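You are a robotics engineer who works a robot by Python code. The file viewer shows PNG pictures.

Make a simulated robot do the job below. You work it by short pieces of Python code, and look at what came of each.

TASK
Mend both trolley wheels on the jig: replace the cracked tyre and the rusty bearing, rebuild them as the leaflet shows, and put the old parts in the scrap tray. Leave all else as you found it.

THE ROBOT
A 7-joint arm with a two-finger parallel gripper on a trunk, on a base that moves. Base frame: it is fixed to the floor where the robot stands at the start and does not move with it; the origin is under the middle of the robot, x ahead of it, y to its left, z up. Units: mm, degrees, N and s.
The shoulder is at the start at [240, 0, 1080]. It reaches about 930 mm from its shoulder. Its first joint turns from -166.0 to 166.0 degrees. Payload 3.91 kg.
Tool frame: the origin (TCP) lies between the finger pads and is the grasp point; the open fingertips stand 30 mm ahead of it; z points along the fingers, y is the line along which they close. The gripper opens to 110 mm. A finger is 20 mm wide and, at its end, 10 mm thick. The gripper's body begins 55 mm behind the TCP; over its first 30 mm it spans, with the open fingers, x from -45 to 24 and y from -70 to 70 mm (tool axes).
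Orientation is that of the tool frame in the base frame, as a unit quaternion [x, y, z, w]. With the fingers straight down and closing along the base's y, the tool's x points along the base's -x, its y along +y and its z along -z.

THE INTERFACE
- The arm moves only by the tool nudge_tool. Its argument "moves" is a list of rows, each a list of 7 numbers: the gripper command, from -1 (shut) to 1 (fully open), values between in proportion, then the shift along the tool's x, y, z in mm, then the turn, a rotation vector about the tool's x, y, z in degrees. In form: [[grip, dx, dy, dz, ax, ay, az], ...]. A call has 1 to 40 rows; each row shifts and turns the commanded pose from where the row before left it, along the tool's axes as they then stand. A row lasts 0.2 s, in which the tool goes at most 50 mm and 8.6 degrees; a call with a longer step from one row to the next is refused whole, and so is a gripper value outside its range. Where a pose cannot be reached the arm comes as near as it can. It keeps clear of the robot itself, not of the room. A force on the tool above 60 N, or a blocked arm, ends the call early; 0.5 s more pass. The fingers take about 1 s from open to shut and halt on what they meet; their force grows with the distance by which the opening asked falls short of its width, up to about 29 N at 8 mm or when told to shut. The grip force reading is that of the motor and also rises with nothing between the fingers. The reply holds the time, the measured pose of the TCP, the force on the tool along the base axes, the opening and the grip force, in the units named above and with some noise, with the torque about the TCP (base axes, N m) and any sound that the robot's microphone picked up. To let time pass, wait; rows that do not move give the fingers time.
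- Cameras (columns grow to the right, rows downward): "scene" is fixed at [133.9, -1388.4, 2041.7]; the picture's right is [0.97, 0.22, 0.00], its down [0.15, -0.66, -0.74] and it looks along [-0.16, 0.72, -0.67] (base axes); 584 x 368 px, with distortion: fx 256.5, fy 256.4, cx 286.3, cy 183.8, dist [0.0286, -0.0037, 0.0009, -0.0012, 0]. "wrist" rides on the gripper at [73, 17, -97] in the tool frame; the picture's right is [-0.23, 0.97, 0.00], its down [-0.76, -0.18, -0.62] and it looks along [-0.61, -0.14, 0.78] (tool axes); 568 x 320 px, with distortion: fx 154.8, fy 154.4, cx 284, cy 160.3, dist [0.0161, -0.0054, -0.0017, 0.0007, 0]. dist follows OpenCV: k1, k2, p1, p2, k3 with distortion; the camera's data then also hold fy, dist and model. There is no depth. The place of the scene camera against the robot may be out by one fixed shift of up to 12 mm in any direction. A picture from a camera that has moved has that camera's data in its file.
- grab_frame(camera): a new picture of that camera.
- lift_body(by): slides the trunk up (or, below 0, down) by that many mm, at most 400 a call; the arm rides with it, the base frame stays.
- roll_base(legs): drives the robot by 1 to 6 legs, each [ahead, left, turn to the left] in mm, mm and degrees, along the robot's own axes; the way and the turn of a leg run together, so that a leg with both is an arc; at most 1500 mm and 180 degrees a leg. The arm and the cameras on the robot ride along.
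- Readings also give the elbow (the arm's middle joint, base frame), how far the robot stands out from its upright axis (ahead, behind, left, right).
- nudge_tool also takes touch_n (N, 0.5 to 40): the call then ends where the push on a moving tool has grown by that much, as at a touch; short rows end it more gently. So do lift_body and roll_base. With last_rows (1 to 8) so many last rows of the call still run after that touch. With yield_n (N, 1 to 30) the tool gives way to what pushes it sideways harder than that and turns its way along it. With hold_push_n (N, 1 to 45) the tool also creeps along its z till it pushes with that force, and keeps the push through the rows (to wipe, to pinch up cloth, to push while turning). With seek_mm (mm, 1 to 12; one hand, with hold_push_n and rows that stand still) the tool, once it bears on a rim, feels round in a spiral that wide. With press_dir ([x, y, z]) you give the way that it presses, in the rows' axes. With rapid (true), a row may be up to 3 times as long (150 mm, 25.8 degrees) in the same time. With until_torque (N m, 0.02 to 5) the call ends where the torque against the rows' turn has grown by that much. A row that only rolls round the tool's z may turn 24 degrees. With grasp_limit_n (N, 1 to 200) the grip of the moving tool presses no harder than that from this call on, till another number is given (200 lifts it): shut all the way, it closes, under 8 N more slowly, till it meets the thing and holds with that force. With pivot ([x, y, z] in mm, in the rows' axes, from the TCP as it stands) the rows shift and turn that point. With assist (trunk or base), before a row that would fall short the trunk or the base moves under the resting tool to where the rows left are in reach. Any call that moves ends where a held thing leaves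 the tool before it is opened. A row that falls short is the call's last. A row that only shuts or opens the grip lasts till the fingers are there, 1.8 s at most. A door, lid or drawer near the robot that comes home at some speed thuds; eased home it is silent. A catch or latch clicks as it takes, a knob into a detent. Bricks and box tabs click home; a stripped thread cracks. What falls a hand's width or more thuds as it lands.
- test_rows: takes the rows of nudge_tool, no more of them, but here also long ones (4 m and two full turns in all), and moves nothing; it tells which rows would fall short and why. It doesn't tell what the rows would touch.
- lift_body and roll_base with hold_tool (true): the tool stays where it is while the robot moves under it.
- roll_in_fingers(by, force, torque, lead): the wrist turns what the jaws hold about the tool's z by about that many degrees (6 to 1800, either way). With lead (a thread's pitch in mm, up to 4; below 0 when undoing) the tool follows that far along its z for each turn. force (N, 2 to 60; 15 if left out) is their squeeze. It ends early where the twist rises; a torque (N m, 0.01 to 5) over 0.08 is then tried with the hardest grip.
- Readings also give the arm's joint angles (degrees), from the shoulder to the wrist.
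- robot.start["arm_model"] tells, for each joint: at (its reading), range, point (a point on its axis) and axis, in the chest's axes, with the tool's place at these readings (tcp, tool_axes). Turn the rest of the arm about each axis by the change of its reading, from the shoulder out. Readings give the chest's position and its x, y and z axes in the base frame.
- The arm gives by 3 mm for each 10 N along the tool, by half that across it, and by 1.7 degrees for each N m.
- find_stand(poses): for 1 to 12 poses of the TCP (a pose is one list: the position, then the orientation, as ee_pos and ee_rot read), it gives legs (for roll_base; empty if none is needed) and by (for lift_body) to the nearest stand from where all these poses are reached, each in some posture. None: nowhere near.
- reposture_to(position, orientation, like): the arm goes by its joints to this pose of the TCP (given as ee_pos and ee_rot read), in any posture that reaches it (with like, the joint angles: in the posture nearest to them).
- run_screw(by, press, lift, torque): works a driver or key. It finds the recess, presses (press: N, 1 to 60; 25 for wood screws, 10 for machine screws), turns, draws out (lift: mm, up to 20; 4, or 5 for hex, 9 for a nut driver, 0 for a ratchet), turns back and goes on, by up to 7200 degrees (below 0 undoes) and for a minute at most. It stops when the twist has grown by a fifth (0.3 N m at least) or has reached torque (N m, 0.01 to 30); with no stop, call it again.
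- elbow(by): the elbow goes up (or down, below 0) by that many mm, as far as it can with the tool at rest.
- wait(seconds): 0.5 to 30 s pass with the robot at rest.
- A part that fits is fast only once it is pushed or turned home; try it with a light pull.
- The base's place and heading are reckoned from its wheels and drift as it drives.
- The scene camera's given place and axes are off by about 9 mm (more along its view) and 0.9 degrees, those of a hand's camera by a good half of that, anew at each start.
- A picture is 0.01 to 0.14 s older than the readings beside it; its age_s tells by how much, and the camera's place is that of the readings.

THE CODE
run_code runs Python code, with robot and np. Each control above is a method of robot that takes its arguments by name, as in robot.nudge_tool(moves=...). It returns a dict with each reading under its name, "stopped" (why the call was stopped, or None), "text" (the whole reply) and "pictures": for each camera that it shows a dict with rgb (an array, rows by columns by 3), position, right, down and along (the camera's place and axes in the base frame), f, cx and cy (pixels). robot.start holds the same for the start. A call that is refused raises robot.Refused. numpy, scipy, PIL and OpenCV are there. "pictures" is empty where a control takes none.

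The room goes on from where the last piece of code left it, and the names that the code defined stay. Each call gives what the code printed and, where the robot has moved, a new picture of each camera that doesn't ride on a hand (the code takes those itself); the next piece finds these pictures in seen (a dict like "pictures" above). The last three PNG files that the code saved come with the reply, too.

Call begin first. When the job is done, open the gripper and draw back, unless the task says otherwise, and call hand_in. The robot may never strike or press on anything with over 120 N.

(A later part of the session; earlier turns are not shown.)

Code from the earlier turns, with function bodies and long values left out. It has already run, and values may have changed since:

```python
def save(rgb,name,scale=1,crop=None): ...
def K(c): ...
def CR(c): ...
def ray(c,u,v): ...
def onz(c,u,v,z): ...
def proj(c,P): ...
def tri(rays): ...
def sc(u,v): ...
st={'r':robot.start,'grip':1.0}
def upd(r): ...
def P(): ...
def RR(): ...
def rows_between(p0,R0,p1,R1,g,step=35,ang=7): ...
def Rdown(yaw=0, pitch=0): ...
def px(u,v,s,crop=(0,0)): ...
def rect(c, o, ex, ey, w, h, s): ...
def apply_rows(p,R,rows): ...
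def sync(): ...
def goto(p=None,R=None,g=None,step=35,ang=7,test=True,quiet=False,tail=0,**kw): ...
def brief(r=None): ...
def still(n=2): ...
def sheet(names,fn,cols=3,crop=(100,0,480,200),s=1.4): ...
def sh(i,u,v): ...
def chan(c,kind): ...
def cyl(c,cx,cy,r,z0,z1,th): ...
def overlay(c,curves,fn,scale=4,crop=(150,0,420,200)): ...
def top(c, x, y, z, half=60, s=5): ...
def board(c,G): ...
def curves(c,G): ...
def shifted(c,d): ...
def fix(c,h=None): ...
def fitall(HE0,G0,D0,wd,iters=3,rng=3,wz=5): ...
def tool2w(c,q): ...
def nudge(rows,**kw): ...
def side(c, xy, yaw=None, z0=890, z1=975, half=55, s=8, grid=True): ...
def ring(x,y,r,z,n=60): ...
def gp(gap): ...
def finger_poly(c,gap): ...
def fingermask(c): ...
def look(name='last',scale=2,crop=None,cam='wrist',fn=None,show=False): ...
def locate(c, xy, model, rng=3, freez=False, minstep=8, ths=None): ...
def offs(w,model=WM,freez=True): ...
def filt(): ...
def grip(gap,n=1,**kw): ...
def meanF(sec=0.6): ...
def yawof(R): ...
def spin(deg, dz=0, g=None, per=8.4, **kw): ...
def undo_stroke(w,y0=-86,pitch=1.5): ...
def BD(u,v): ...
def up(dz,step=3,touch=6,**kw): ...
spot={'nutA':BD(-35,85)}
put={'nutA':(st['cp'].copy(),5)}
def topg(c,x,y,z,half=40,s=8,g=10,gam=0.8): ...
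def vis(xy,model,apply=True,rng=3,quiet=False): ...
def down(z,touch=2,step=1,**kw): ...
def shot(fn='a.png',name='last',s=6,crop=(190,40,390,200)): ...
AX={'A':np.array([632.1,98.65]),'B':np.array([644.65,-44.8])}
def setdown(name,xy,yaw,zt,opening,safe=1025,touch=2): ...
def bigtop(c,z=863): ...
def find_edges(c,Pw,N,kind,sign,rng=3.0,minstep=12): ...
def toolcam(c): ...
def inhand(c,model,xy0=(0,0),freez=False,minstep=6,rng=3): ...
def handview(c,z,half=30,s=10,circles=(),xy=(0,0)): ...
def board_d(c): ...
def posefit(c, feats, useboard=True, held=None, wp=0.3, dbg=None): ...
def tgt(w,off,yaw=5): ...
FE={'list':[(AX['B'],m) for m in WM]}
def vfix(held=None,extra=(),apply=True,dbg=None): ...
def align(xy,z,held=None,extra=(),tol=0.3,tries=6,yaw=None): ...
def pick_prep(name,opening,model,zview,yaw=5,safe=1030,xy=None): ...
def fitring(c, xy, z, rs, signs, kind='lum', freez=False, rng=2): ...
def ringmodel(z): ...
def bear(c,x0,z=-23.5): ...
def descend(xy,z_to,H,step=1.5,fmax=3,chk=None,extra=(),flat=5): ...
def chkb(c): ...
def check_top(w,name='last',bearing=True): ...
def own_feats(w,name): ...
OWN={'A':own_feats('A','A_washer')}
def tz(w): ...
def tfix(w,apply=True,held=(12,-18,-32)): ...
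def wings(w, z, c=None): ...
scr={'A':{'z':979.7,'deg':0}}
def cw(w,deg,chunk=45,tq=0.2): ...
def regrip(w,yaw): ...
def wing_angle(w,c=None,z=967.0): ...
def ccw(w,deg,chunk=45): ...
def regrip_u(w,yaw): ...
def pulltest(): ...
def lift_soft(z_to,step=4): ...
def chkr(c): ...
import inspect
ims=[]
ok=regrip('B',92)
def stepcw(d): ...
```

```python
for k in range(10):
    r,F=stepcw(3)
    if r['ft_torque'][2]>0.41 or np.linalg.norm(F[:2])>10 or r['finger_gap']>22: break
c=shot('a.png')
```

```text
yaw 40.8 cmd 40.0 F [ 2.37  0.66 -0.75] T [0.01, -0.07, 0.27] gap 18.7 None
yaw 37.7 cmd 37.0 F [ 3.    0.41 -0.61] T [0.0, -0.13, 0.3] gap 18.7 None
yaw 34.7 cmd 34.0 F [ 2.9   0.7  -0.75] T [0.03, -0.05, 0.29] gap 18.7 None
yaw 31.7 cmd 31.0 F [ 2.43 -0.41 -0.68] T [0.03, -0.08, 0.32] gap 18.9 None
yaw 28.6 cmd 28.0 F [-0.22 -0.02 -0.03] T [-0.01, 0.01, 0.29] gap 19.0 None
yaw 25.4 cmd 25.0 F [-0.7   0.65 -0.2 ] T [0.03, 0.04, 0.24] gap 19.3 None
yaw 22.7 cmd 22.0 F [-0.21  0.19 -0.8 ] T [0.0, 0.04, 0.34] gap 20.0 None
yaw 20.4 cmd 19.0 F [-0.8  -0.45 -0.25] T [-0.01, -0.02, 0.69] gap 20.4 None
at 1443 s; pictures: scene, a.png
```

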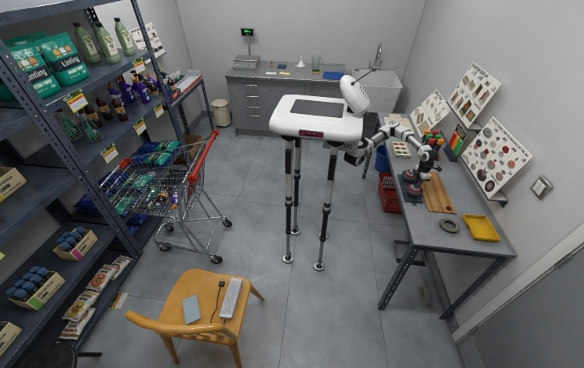

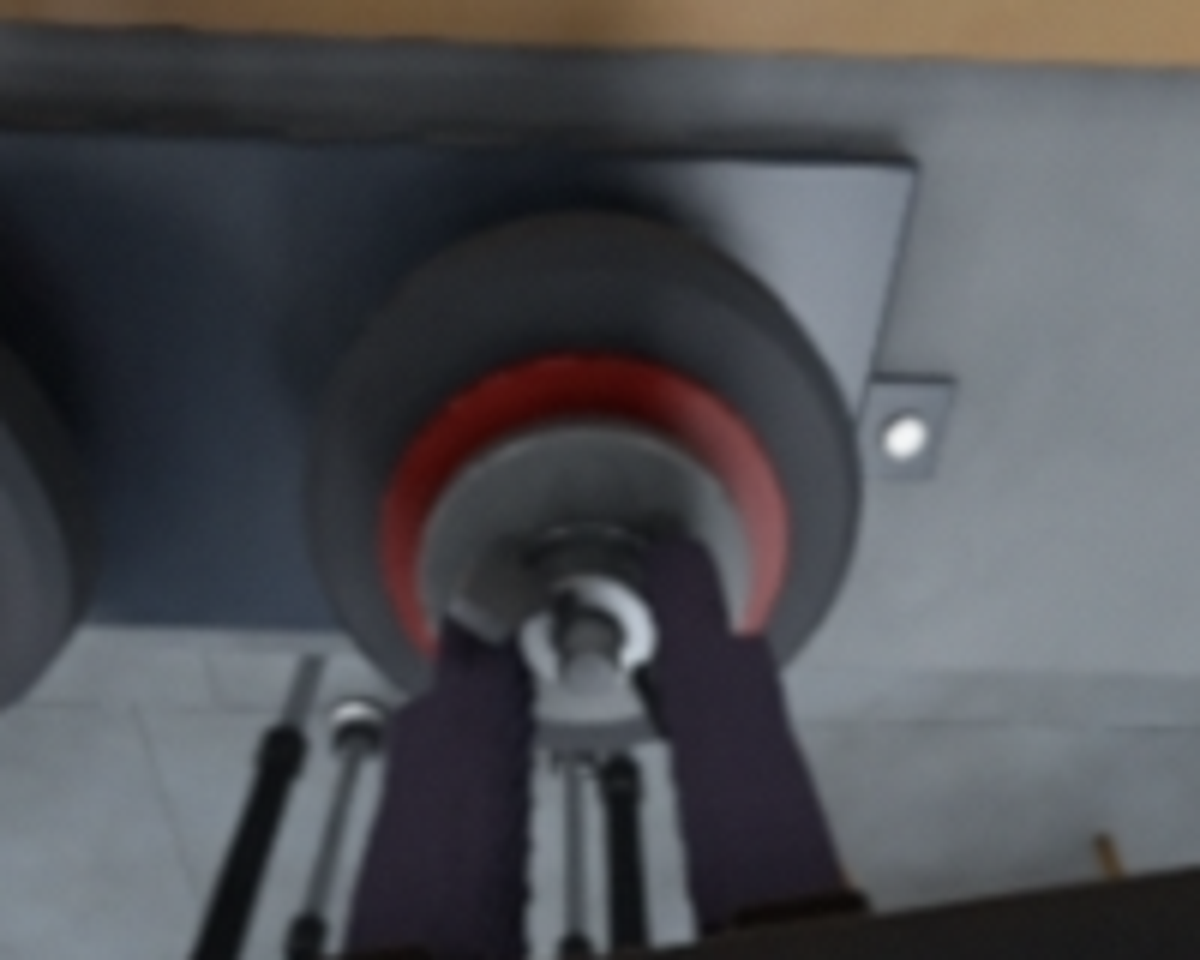

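```python
brief()
r=spin(1.5);brief()
grip(64,2);brief()
im1=wing_angle('B')
goto(st['cp']+[0,0,20],step=8,test=False,tail=1,touch_n=5)
goto([*AX['B'],1030],Rdown(5),tail=1)
c=shot('b.png',crop=(120,20,450,260),s=4)
from PIL import Image
Image.fromarray(im1).save('a.png')
```

```text
t 1443.4 pos [645.6, -45.1, 975.8] cmd [644.4, -44.9, 974.9] yaw 20.4 z [0.0, -0.002, -1.0] F [0.0, -1.6, -0.8] T [-0.01, -0.02, 0.69] gap 20.4 gf 28.8 stop None
    mean force: [-0.8, -0.45, -0.25]
t 1443.9 pos [645.6, -45.1, 975.8] cmd [644.4, -44.9, 974.9] yaw 20.7 z [0.0, 0.0, -1.0] F [0.9, -0.1, -0.5] T [0.01, 0.02, 0.22] gap 20.4 gf 28.8 stop None
t 1445.0 pos [644.2, -43.6, 976.9] cmd [644.4, -44.9, 974.9] yaw 20.7 z [0.0, 0.0, -1.0] F [-0.6, -1.0, 0.8] T [0.01, 0.0, -0.02] gap 64.1 gf 0.0 stop None
    mean force: [-0.39, 0.01, -1.13]
t 1446.9 pos [644.6, -43.7, 995.7] cmd [644.4, -44.9, 994.9] yaw 20.7 z [0.0, 0.0, -1.0] F [0.4, -0.3, -0.7] T [-0.01, 0.01, 0.02] gap 64.1 gf 0.1 stop None
t 1447.9 pos [643.9, -44.9, 1032.1] cmd [644.6, -44.8, 1030.0] yaw 5.0 z [0.0, 0.0, -1.0] F [-0.7, -0.4, -0.5] T [0.01, 0.03, -0.04] gap 64.1 gf 0.0 stop None
at 1448 s; pictures: scene, b.png, a.png
```

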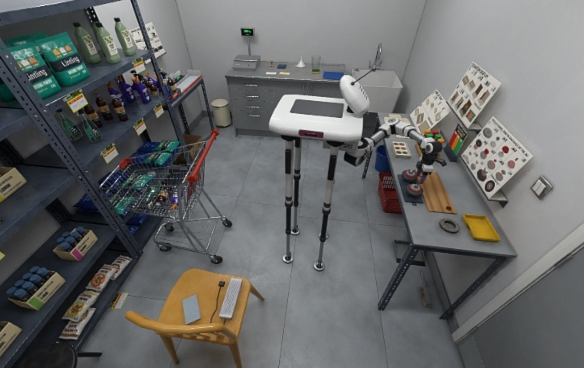

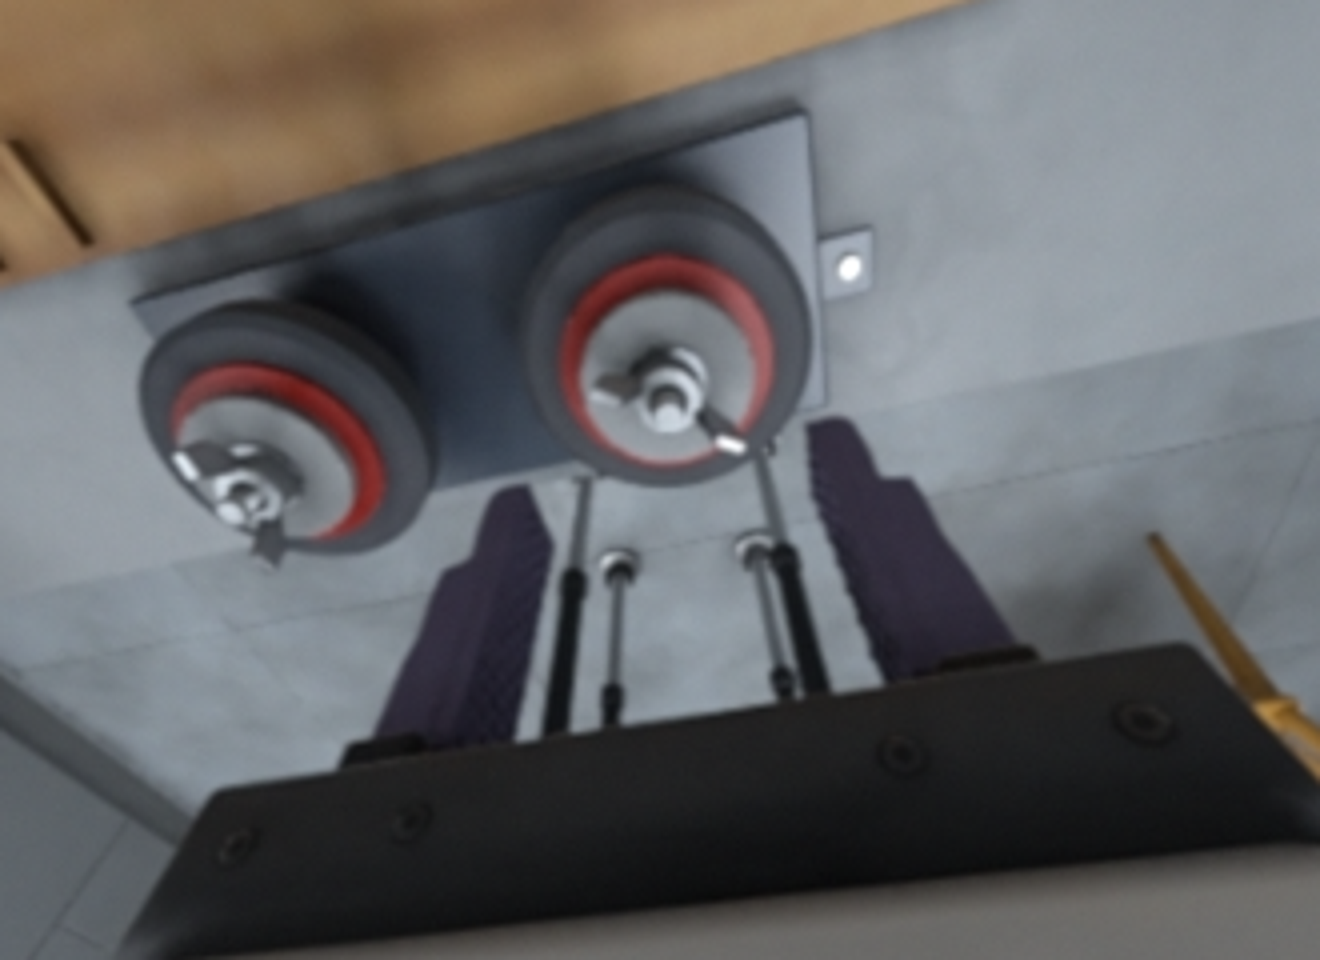

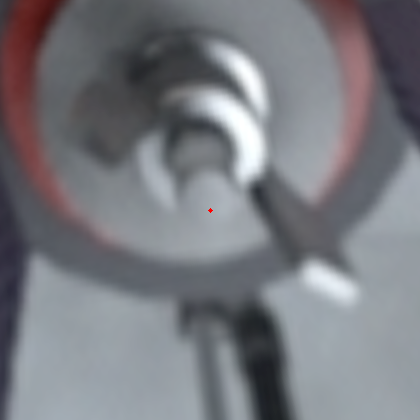

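```python
grip(110,1)
goto([620,27,1060],Rdown(-85),quiet=True)
goto([600,27,1060],Rdown(-175),quiet=True,tail=1)
c=shot('a.png',crop=(60,0,500,320),s=3)
print(c['position'],c['along'])
t=robot.test_rows(moves=rows_between(st['cp'],st['cR'],np.array([625,27,1010.]),Rdown(-175,-25),1,35,7));print(t['text'])
print(Rdown(-175,-25)[:,2])
```

```text
[ 522.39   35.11 1160.  ] [ 0.62 -0.09 -0.78]
every row is in reach
Traceback (most recent call last):
  File "code106", line 7, in <module>
    print(Rdown(-175,-25)[:,2])
          ~~~~~~~~~~~~~~~^^^^^
TypeError: Single rotation is not subscriptable.
at 1455 s; pictures: scene, a.png
```

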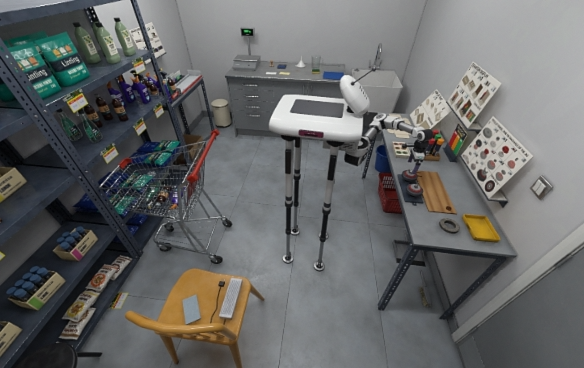

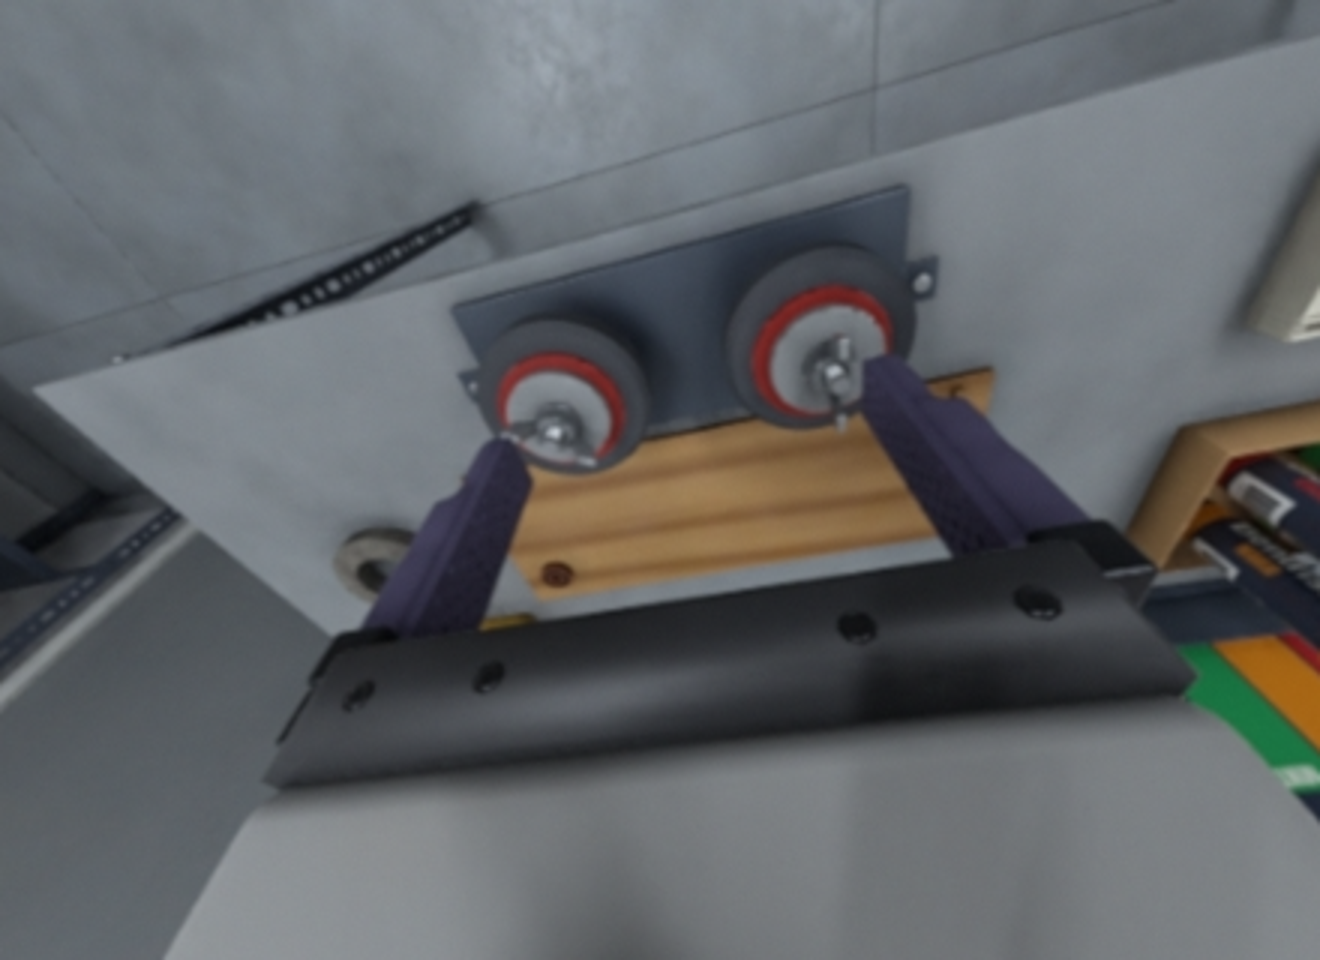

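```python
goto([635,-45,1040],Rdown(-175,-25),quiet=True)
goto([635,-45,1000],step=15,quiet=True)
goto([635,-45,978],step=5,touch_n=4,tail=2)
c=look('B_final')
t=posefit(c,FE['list']+OWN['B'],held=(12,-18,-32))[0];print(t,c['TP'])
imB=side(c,AX['B'],None,z0=900,z1=980,half=55,s=8)
goto([635,-45,1040],step=20,quiet=True)
goto([622.5,98.5,1040],quiet=True)
goto([622.5,98.5,1000],step=15,quiet=True)
goto([622.5,98.5,978],step=5,touch_n=4,tail=2)
c2=look('A_final')
imA=side(c2,AX['A'],None,z0=900,z1=980,half=55,s=8)
goto([622.5,98.5,1050],step=20,quiet=True)
Image.fromarray(np.concatenate([imA,imB],1)).save('a.png')
```

```text
t 1459.1 pos [634.9, -43.9, 979.2] cmd [635.0, -45.0, 978.0] yaw -175.1 z [0.421, 0.042, -0.906] F [-0.8, 0.5, 1.0] T [0.03, 0.01, -0.05] gap 110.0 gf 0.1 stop None
    mean force: [-0.18, 0.41, -0.12]
[634.91 -44.48 979.37] [634.82 -44.11 979.42]
t 1464.3 pos [621.7, 99.6, 977.8] cmd [622.5, 98.6, 978.0] yaw -175.1 z [0.418, 0.04, -0.907] F [-0.5, -0.1, 0.1] T [0.0, 0.05, 0.02] gap 110.0 gf 0.0 stop None
    mean force: [0.07, 0.23, 0.0]
at 1466 s; pictures: scene, a.png
```

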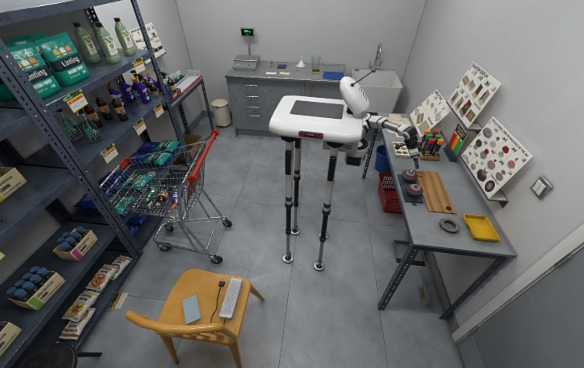

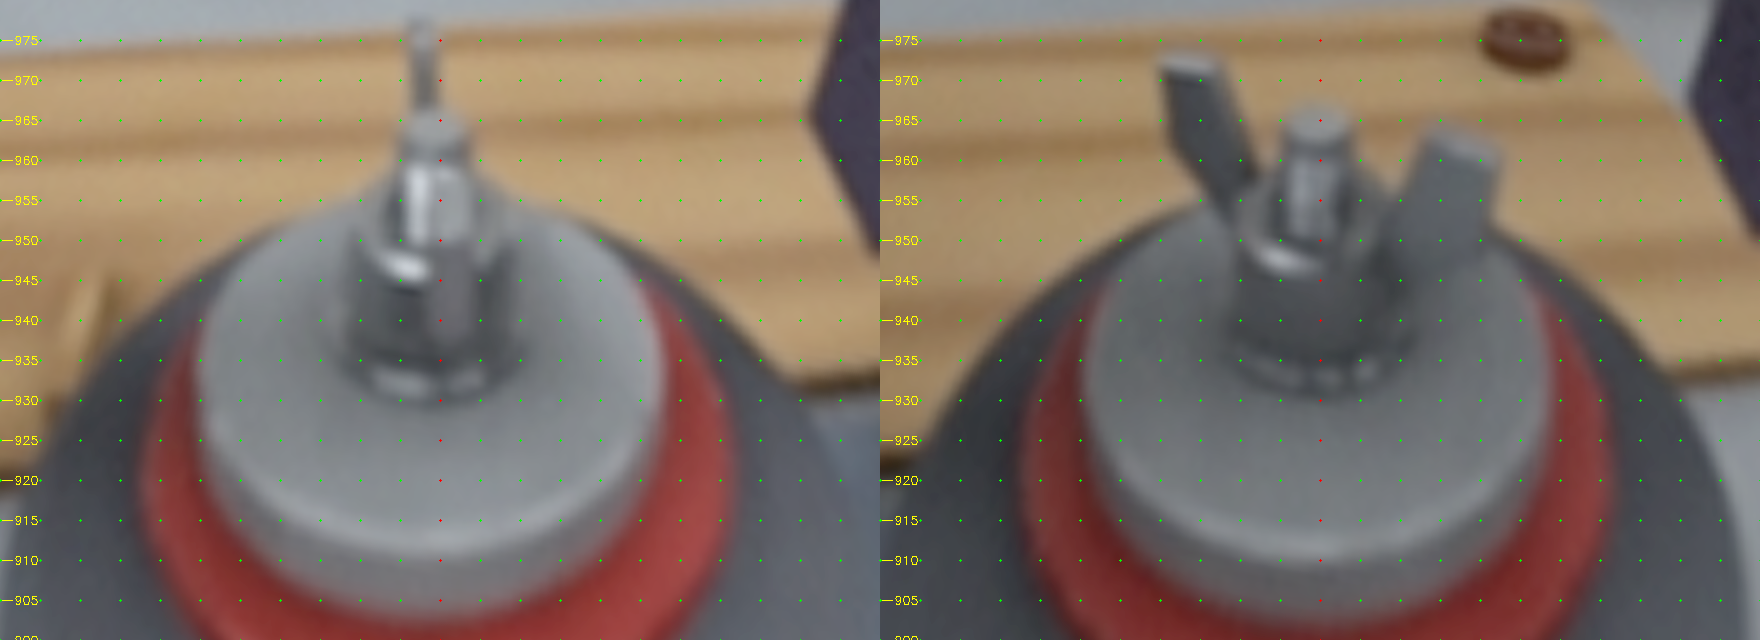

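```python
goto([680,0,1060],Rdown(-175),quiet=True)
goto([850,-230,1040],Rdown(-175),tail=2)
c1=look('tray1');save(c1['rgb'],'a.png',3,(60,0,500,320))
goto([880,-290,1020],Rdown(-175),tail=2)
c2=look('tray2');save(c2['rgb'],'b.png',3,(60,0,500,320))
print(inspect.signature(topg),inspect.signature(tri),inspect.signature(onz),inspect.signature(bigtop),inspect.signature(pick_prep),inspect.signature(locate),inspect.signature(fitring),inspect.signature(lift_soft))
```

```text
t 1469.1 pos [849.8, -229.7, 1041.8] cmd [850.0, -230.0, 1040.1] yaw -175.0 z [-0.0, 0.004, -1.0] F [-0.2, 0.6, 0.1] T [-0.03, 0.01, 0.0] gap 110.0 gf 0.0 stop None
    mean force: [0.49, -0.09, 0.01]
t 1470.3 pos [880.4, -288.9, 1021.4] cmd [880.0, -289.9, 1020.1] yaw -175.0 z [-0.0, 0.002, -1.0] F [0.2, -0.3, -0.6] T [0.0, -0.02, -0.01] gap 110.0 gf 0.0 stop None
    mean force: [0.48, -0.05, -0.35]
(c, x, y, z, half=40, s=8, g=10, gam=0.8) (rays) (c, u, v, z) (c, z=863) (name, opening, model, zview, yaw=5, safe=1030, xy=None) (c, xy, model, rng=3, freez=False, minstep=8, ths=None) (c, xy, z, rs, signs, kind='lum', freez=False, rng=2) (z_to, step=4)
at 1470 s; pictures: scene, a.png, b.png
```

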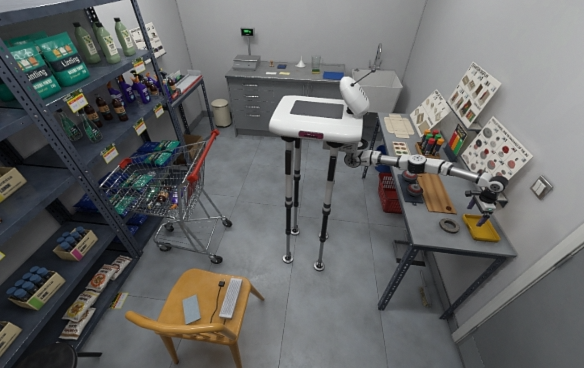

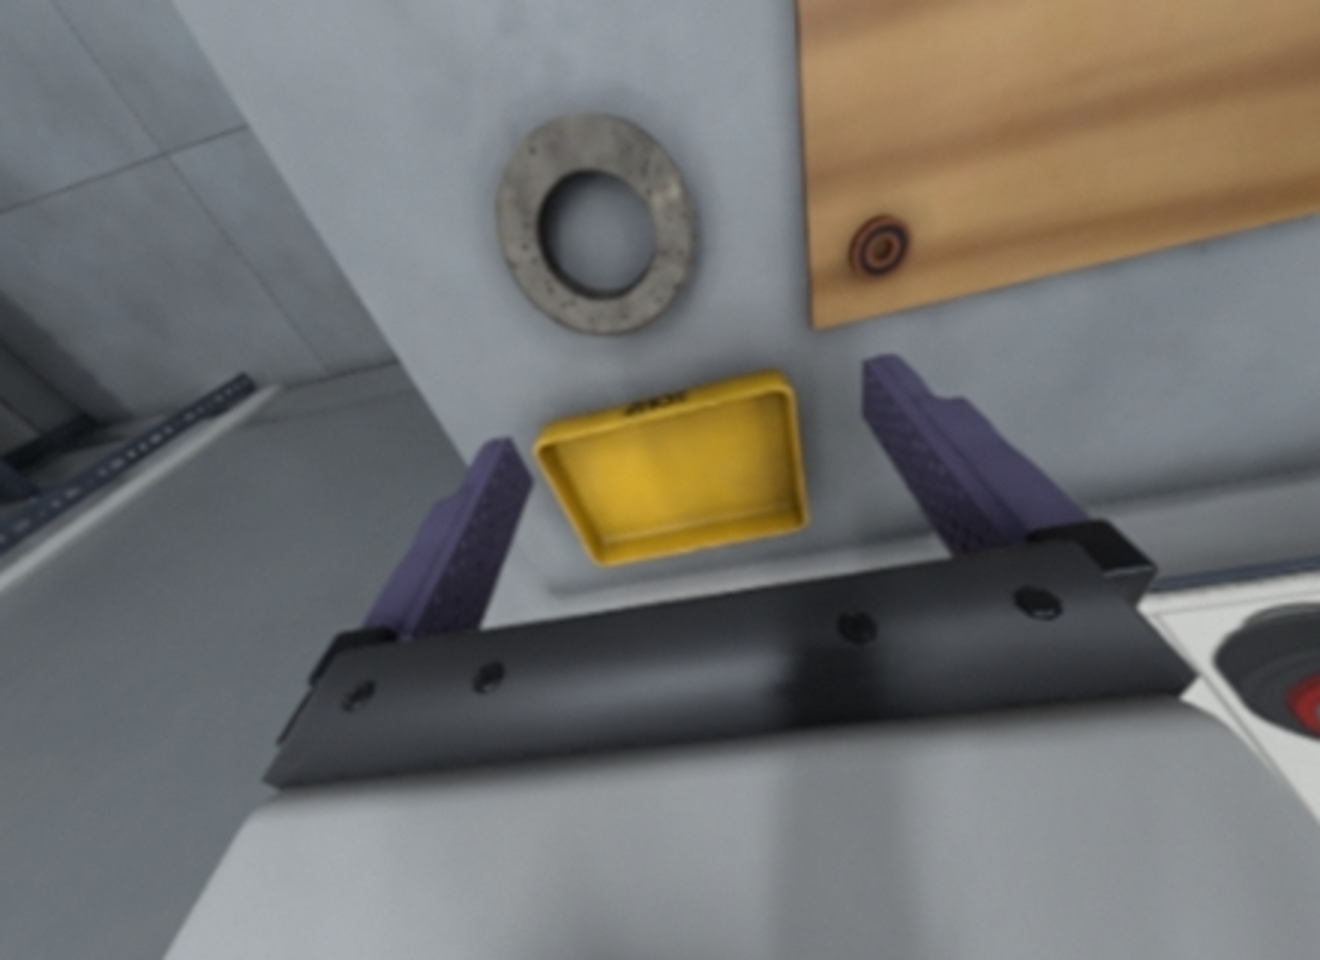

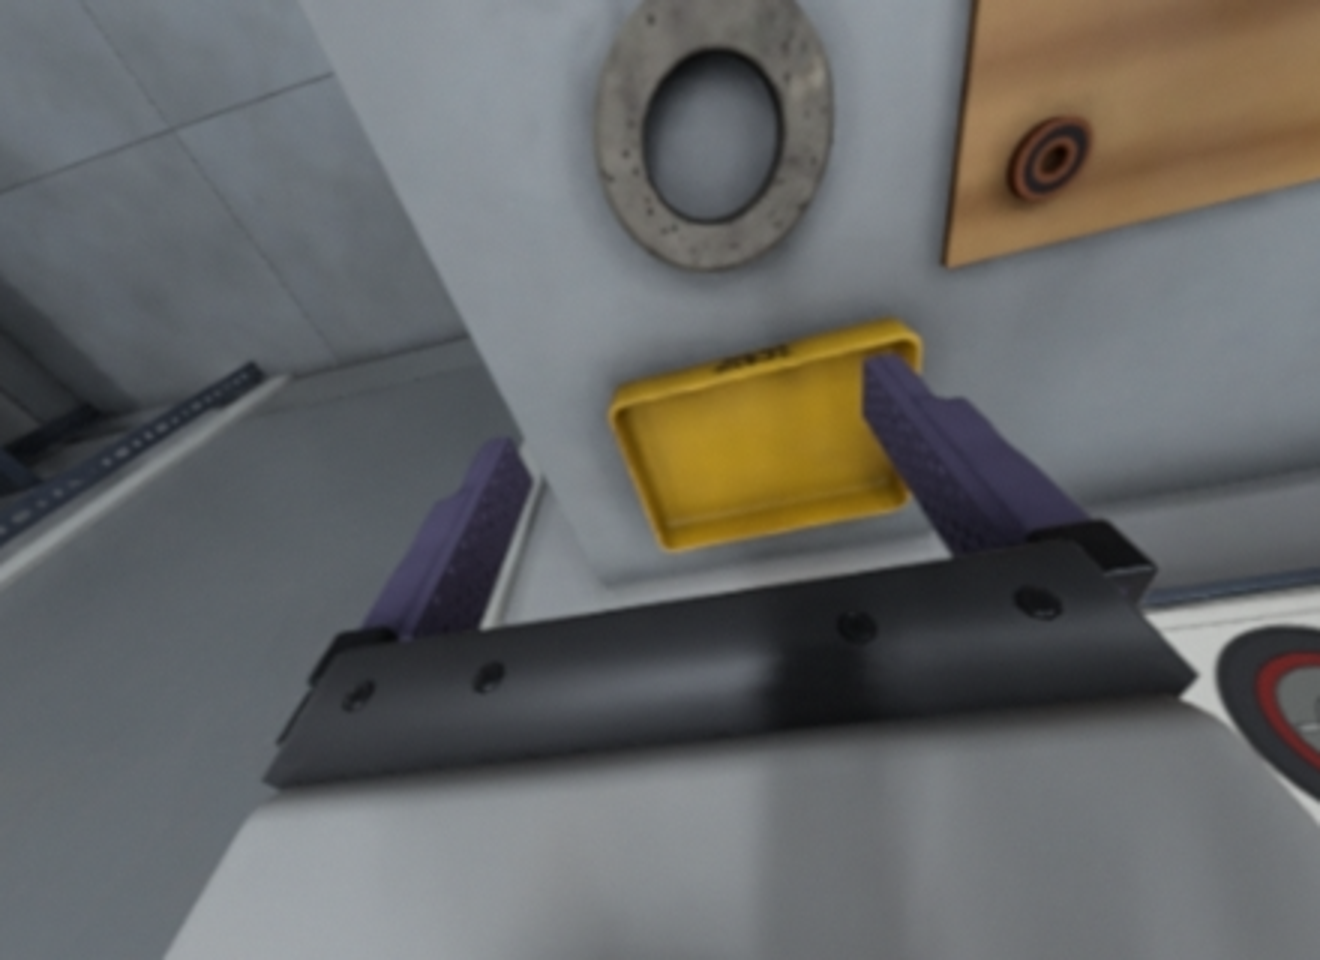

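```python
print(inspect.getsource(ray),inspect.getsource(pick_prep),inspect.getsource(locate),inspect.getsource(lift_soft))
def px(u,v): return (60+u/3-0.33,v/3-0.33)
for nm,a,b in [('nearR',(535,447),(611,408)),('farR',(601,564),(670,549)),('farL',(806,524),(906,503)),('nearL',(793,388),(921,340))]:
    try:
        print(nm,tri([ray(c1,*px(*a)),ray(c2,*px(*b))]), onz(c1,*px(*a),885).round(1),onz(c2,*px(*b),885).round(1))
    except Exception as e: print(e)
i1=topg(c1,930,-250,885,150,3,20);i2=topg(c2,930,-250,885,150,3,20)
Image.fromarray(np.concatenate([i1,i2],1)).save('a.png')
s=look('sc',cam='scene') if False else robot.grab_frame(camera='scene')['pictures']['scene']
save(s['rgb'],'b.png',6,(380,100,584,280))
print(put.keys(),spot)
```

```text
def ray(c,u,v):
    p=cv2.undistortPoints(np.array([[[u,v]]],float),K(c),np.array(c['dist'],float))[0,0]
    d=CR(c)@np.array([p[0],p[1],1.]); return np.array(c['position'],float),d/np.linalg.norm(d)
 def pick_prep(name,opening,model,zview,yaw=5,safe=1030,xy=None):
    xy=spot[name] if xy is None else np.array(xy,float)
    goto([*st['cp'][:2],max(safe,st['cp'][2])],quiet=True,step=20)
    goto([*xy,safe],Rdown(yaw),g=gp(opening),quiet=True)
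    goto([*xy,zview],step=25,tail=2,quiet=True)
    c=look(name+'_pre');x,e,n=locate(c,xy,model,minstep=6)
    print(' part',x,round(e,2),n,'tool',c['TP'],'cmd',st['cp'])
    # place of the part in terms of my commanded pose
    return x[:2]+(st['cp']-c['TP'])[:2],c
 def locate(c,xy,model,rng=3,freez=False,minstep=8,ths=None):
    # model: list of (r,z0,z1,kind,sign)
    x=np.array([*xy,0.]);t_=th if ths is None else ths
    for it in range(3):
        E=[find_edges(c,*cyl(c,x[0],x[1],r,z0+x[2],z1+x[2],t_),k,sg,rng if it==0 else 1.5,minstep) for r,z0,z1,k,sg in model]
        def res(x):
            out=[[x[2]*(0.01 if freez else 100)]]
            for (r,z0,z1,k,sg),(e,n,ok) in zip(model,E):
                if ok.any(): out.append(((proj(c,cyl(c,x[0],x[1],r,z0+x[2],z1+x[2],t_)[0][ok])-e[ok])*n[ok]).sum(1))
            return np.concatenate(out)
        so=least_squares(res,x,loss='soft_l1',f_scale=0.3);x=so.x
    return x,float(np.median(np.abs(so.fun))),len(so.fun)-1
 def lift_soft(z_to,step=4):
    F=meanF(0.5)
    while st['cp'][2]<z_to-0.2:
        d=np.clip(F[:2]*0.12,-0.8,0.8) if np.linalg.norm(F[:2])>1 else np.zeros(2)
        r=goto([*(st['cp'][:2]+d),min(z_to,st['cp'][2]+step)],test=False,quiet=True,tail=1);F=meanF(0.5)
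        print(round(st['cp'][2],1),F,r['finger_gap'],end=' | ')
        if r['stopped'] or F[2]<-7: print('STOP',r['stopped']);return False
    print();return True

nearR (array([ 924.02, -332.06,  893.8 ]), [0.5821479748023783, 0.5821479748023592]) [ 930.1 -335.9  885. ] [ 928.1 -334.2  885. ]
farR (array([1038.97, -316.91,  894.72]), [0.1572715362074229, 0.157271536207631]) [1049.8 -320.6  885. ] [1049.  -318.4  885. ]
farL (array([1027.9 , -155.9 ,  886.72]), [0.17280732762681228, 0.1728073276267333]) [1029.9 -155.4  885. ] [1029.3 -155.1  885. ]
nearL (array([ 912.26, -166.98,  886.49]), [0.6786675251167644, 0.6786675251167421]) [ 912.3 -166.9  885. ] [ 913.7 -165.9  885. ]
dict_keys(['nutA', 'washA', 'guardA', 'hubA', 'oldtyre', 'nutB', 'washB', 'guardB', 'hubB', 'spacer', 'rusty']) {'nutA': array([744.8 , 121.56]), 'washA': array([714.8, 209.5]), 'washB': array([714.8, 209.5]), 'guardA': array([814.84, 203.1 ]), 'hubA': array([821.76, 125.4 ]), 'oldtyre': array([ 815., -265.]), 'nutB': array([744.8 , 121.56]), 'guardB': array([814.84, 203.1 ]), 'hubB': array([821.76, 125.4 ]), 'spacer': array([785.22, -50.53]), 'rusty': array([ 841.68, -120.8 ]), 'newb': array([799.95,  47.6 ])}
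at 1470 s; pictures: a.png, b.png
```

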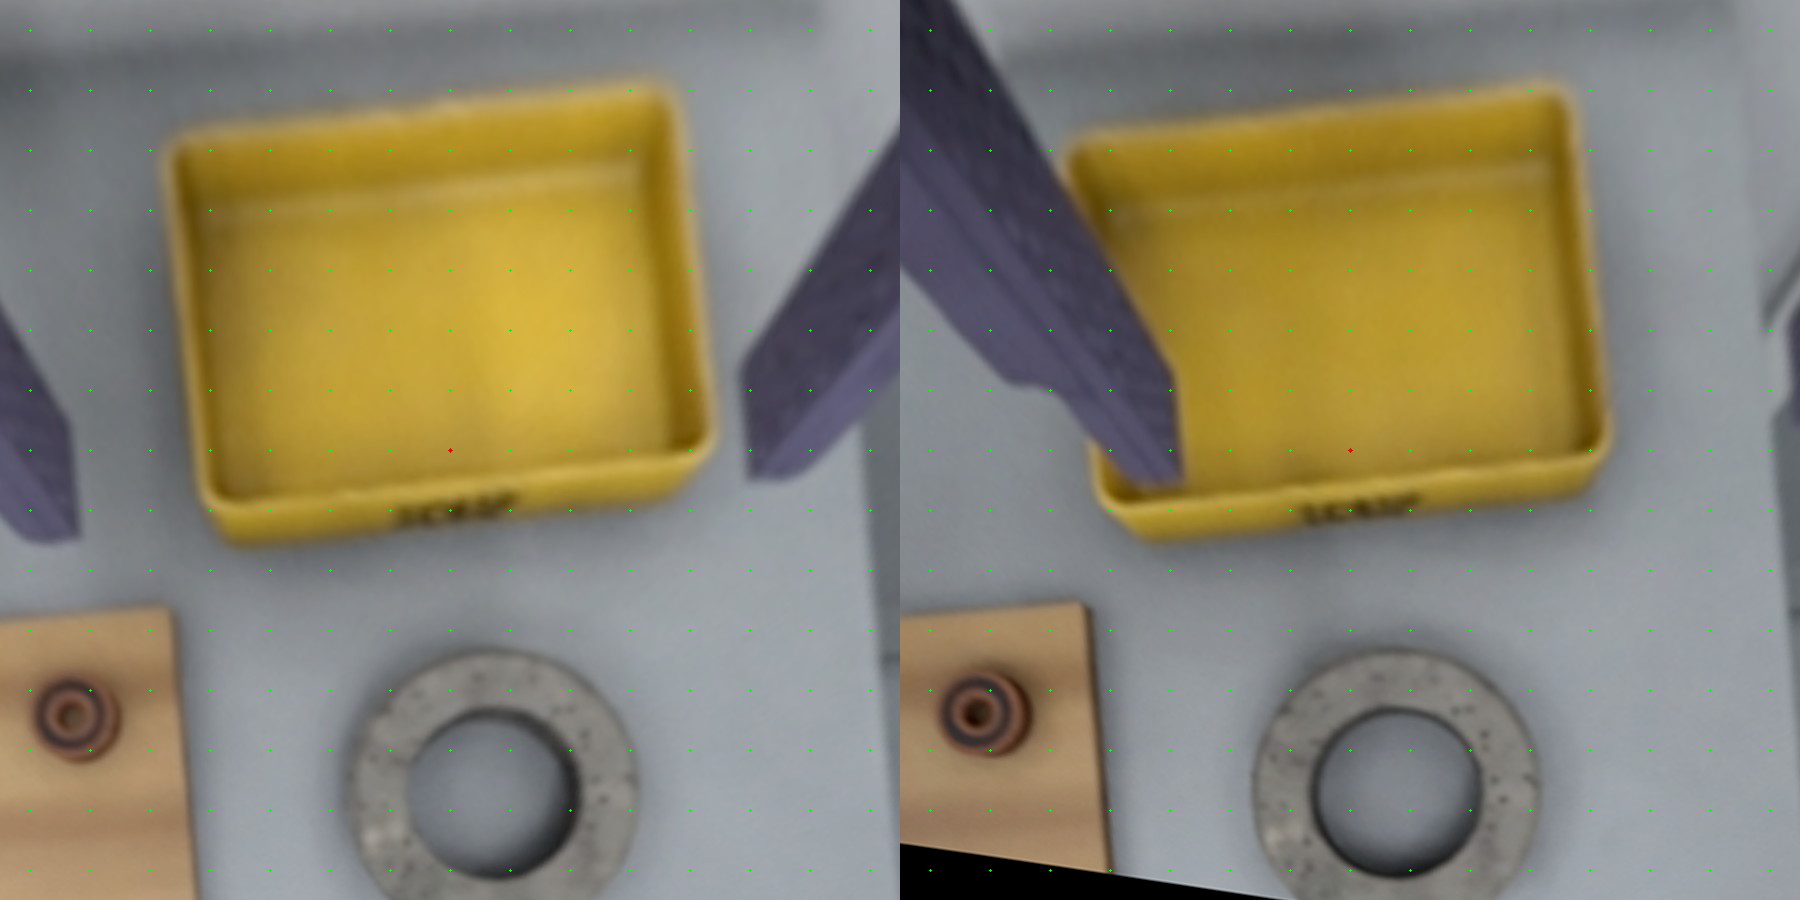

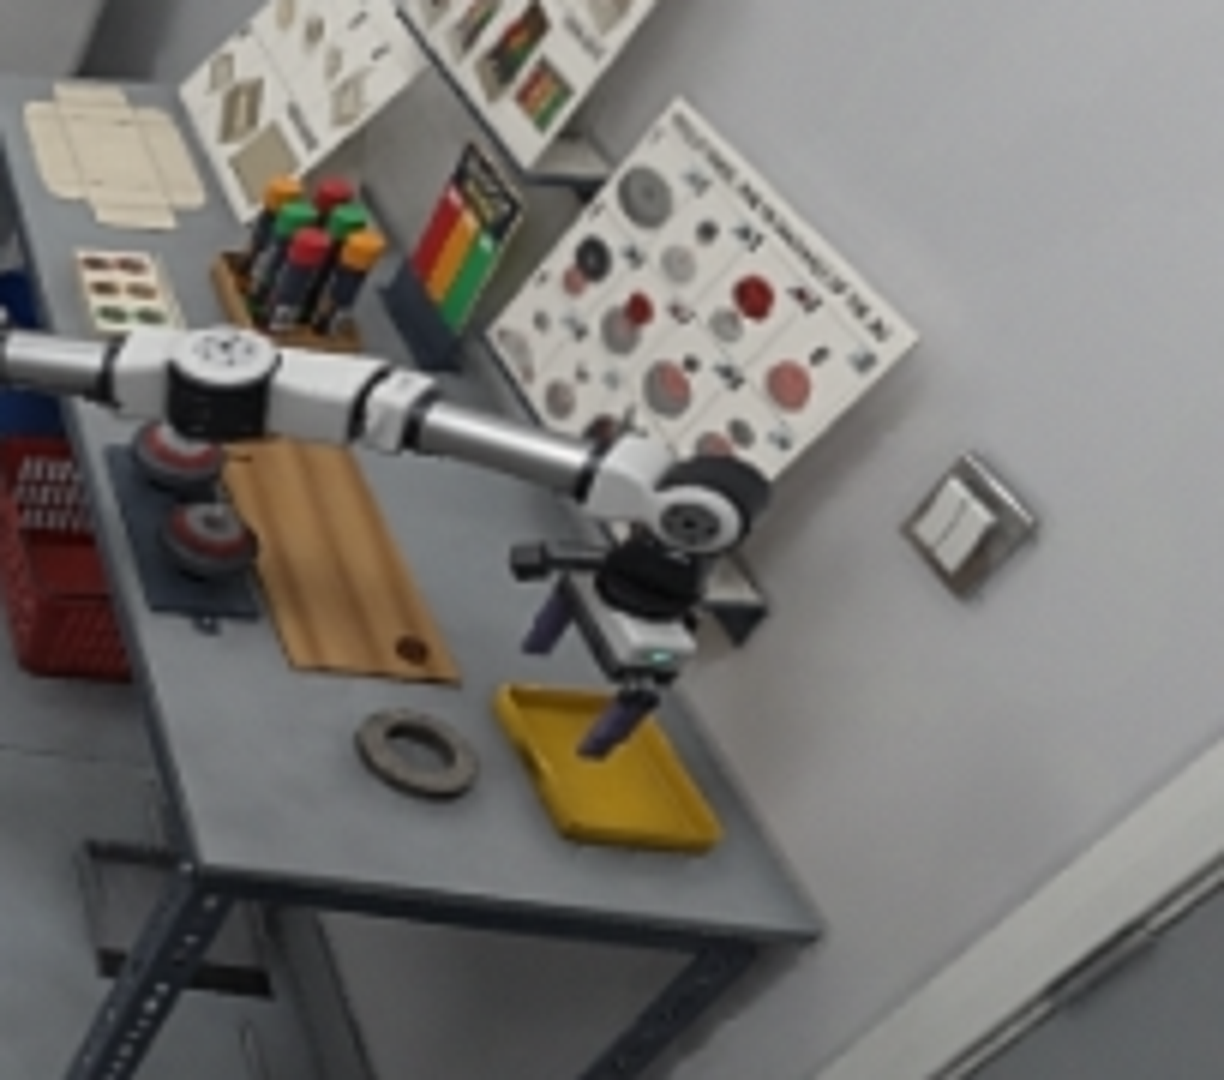

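```python
goto([870,-260,1040],Rdown(-135),tail=2)
c3=look('tray3');save(c3['rgb'],'a.png',2.5,None)
goto([900,-300,1030],Rdown(-100),tail=2)
c4=look('tray4');save(c4['rgb'],'b.png',2.5,None)
for yaw in (-175,5):
  for p in ([979,-244,1000],[979,-244,940],[979,-244,893]):
    t=robot.test_rows(moves=rows_between(st['cp'],st['cR'],np.array(p,float),Rdown(yaw),1,100,20));print(yaw,p,t['text'])
print(st['r']['text'])
```

```text
t 1472.0 pos [871.3, -259.6, 1041.2] cmd [870.1, -260.0, 1040.1] yaw -134.8 z [0.002, 0.001, -1.0] F [-0.2, 0.1, 0.9] T [-0.01, -0.03, 0.01] gap 110.0 gf 0.1 stop None
    mean force: [-0.08, 0.02, 0.11]
Traceback (most recent call last):
  File "code110", line 3, in <module>
    goto([900,-300,1030],Rdown(-100),tail=2)
    ~~~~^^^^^^^^^^^^^^^^^^^^^^^^^^^^^^^^^^^^
  File "code12", line 24, in goto
    if ws: raise RuntimeError('short: '+t['text'])
           ^^^^^^^^^^^^^^^^^^^^^^^^^^^^^^^^^^^^^^^
RuntimeError: short: would fall short: row 4, 5 (row 4: the arm is stretched; short by 10.0 mm and 6.0 degrees; no clear posture reaches the last pose from here; it does with the base 100.0 mm ahead and 0.0 to the left; it does with the tool turned by [-5.0, -30.0, 0.0] degrees about the base axes; with assist the robot looks for a place from which the rows are in reach)
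at 1472 s; pictures: scene, a.png
```

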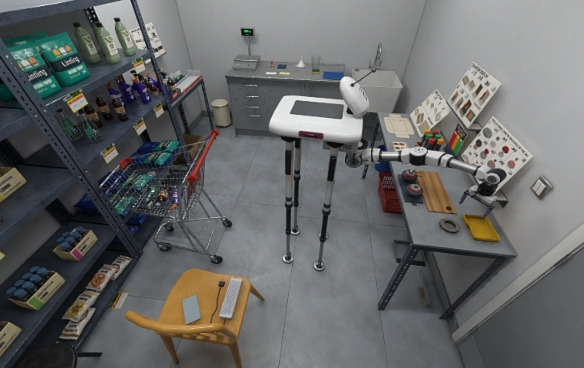

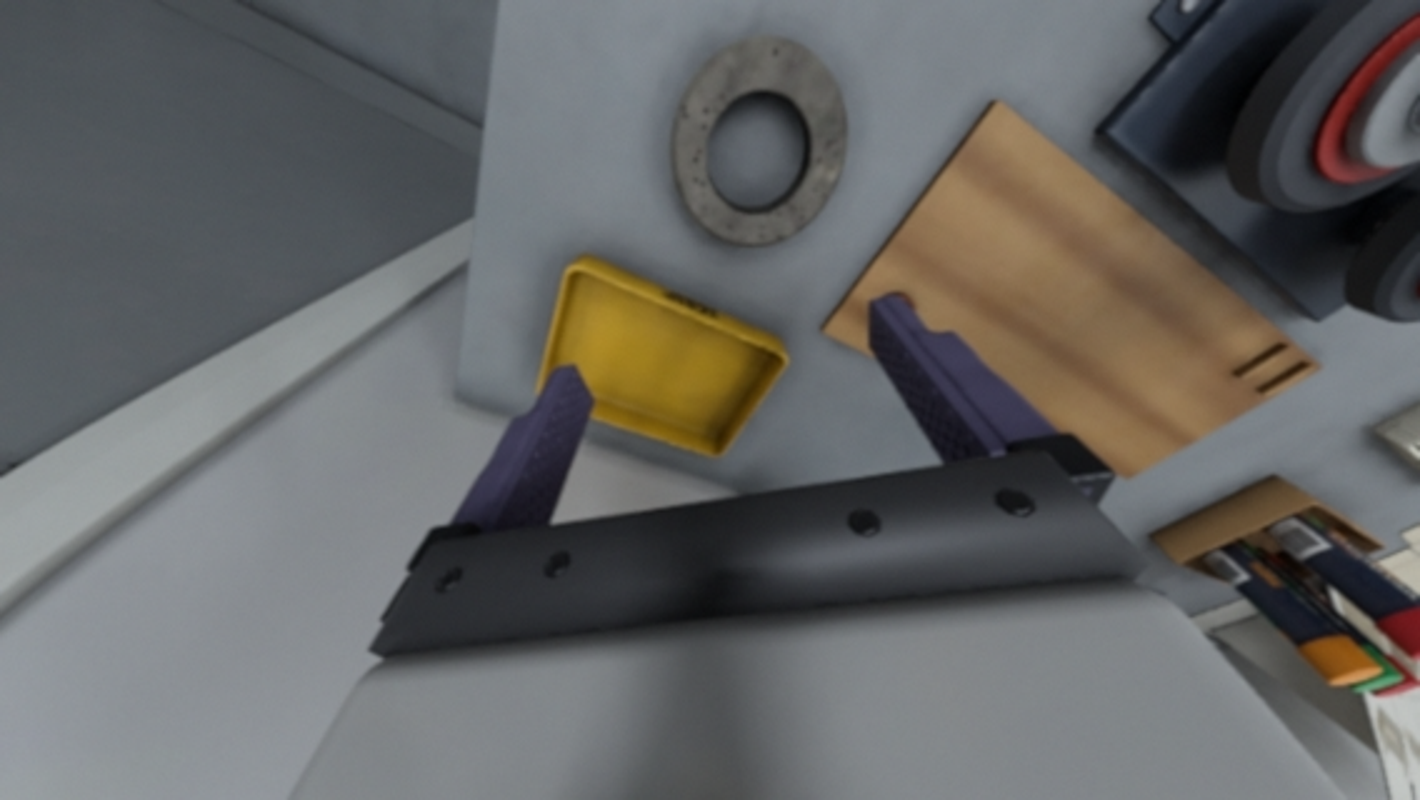

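```python
for yaw in (-175,5):
  for p in ([979,-244,1000],[979,-244,940],[979,-244,893]):
    t=robot.test_rows(moves=rows_between(st['cp'],st['cR'],np.array(p,float),Rdown(yaw),1,100,20));print(yaw,p,t['text'][:400])
poses=[[*p,*Rdown(-175).as_quat().tolist()] for p in ([985,-250,990],[985,-250,890],[815,-265,890],[815,-265,990],[841,-121,895],[841,-121,990])]
print(robot.find_stand(poses=poses))
print(st['r']['text'])
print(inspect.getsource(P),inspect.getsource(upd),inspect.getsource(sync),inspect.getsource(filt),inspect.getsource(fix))
```

```text
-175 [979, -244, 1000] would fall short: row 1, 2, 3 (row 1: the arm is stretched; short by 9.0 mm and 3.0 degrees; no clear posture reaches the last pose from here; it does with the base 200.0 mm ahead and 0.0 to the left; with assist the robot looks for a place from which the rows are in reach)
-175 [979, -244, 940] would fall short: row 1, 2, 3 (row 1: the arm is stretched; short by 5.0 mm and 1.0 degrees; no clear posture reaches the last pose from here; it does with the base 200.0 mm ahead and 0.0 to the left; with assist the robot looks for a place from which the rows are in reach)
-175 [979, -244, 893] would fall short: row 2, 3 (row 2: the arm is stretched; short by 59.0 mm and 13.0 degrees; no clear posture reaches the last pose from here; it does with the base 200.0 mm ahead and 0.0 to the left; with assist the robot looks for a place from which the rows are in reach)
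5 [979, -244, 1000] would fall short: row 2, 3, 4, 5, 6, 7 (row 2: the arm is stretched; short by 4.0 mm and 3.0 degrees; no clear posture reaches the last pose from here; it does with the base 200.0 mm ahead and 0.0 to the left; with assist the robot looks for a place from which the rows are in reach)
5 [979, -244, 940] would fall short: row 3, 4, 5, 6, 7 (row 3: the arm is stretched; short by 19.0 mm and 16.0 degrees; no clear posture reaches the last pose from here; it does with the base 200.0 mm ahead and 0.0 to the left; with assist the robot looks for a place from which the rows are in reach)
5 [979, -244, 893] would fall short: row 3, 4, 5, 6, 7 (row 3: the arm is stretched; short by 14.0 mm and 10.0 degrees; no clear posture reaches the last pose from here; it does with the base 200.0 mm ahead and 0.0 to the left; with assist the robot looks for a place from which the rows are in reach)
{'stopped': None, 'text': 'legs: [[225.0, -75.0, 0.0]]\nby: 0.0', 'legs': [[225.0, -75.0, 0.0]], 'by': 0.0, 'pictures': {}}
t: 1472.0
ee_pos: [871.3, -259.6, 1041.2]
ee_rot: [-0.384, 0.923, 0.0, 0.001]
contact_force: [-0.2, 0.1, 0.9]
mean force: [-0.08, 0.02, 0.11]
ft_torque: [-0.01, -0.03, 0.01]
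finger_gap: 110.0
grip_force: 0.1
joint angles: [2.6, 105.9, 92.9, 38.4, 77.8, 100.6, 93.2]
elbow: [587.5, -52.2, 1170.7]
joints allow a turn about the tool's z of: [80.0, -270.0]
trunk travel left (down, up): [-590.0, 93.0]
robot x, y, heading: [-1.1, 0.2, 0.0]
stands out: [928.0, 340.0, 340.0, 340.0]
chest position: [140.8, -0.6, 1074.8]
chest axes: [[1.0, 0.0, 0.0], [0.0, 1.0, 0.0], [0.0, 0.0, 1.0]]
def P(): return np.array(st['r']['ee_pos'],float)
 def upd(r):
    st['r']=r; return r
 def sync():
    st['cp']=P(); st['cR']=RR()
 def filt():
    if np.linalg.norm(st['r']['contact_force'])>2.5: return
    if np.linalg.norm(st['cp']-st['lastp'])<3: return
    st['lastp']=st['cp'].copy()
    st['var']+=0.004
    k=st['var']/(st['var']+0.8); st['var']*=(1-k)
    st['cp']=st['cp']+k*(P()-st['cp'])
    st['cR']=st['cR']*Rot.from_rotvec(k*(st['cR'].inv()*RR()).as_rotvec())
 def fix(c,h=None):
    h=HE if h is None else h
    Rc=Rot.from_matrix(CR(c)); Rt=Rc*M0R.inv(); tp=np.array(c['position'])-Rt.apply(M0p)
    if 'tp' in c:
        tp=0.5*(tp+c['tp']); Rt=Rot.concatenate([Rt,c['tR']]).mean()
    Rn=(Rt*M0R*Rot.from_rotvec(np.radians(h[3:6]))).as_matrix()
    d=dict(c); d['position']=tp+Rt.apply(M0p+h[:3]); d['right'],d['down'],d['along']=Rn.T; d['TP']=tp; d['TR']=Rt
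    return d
at 1472 s; pictures: scene
```

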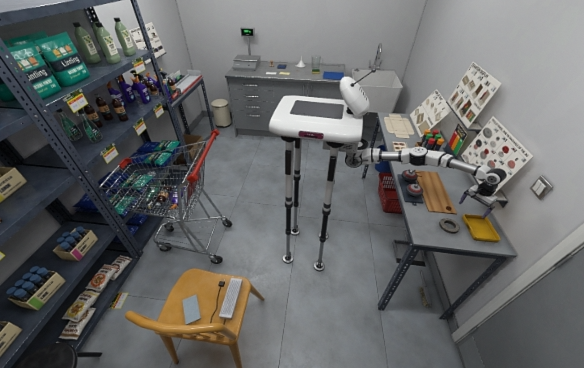

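```python
s=robot.grab_frame(camera='scene')['pictures']['scene']
save(s['rgb'],'a.png',4,(180,60,500,368))
for nm,u,v,z in [('foot1',287,260,0),('foot2',319,266,0),('foot3',294,231,0),('foot4',322,235,0),('chairleg',263,298,0),('chair seat',250,283,450),('chair seat2',205,268,450),('benchleg',381,309,0),('benchcorner',413,245,862),('benchedge',390,165,862),('basket',386,212,0),('cartwheel',217,260,0),('cartwheel',227,224,0)]:
    print(nm,onz(s,u,v,z).round(0))
print(robot.start['text'])
for xy in ([875,-15],[900,0],[930,0],[950,0]):
  for z in (990,893):
    t=robot.test_rows(moves=rows_between(st['cp'],st['cR'],np.array([*xy,z],float),Rdown(-175),1,100,20));print(xy,z,t['text'][:150])
```

```text
foot1 [-136. -180.    0.]
foot2 [ 149. -175.    0.]
foot3 [-139.  145.    0.]
foot4 [135. 159.   0.]
chairleg [-247. -549.    0.]
chair seat [-272. -660.  450.]
chair seat2 [-602. -626.  450.]
benchleg [ 658. -425.    0.]
benchcorner [ 619. -449.  862.]
benchedge [548. 250. 862.]
basket [755. 605.  -0.]
cartwheel [-742. -317.   -0.]
cartwheel [-814.   81.    0.]
t: 0.0
ee_pos: [470.7, 200.6, 1037.2]
ee_rot: [0.001, 1.0, 0.0, 0.0]
contact_force: [0.4, 0.1, -0.6]
ft_torque: [0.0, 0.01, -0.01]
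finger_gap: 109.9
grip_force: 0.1
joint angles: [-107.5, 95.0, 61.6, 134.0, 65.9, 106.3, 148.7]
elbow: [162.7, 352.2, 1127.1]
trunk travel left (down, up): [-595.0, 88.0]
robot x, y, heading: [-1.1, 0.2, 0.0]
stands out: [521.0, 340.0, 422.0, 340.0]
chest position: [140.3, 0.1, 1080.2]
chest axes: [[1.0, 0.0, 0.0], [0.0, 1.0, 0.0], [0.0, 0.0, 1.0]]
[875, -15] 990 every row is in reach
[875, -15] 893 every row is in reach
[900, 0] 990 every row is in reach
[900, 0] 893 every row is in reach
[930, 0] 990 every row is in reach
[930, 0] 893 every row is in reach
[950, 0] 990 every row is in reach
[950, 0] 893 every row is in reach
at 1472 s; pictures: scene, a.png
```

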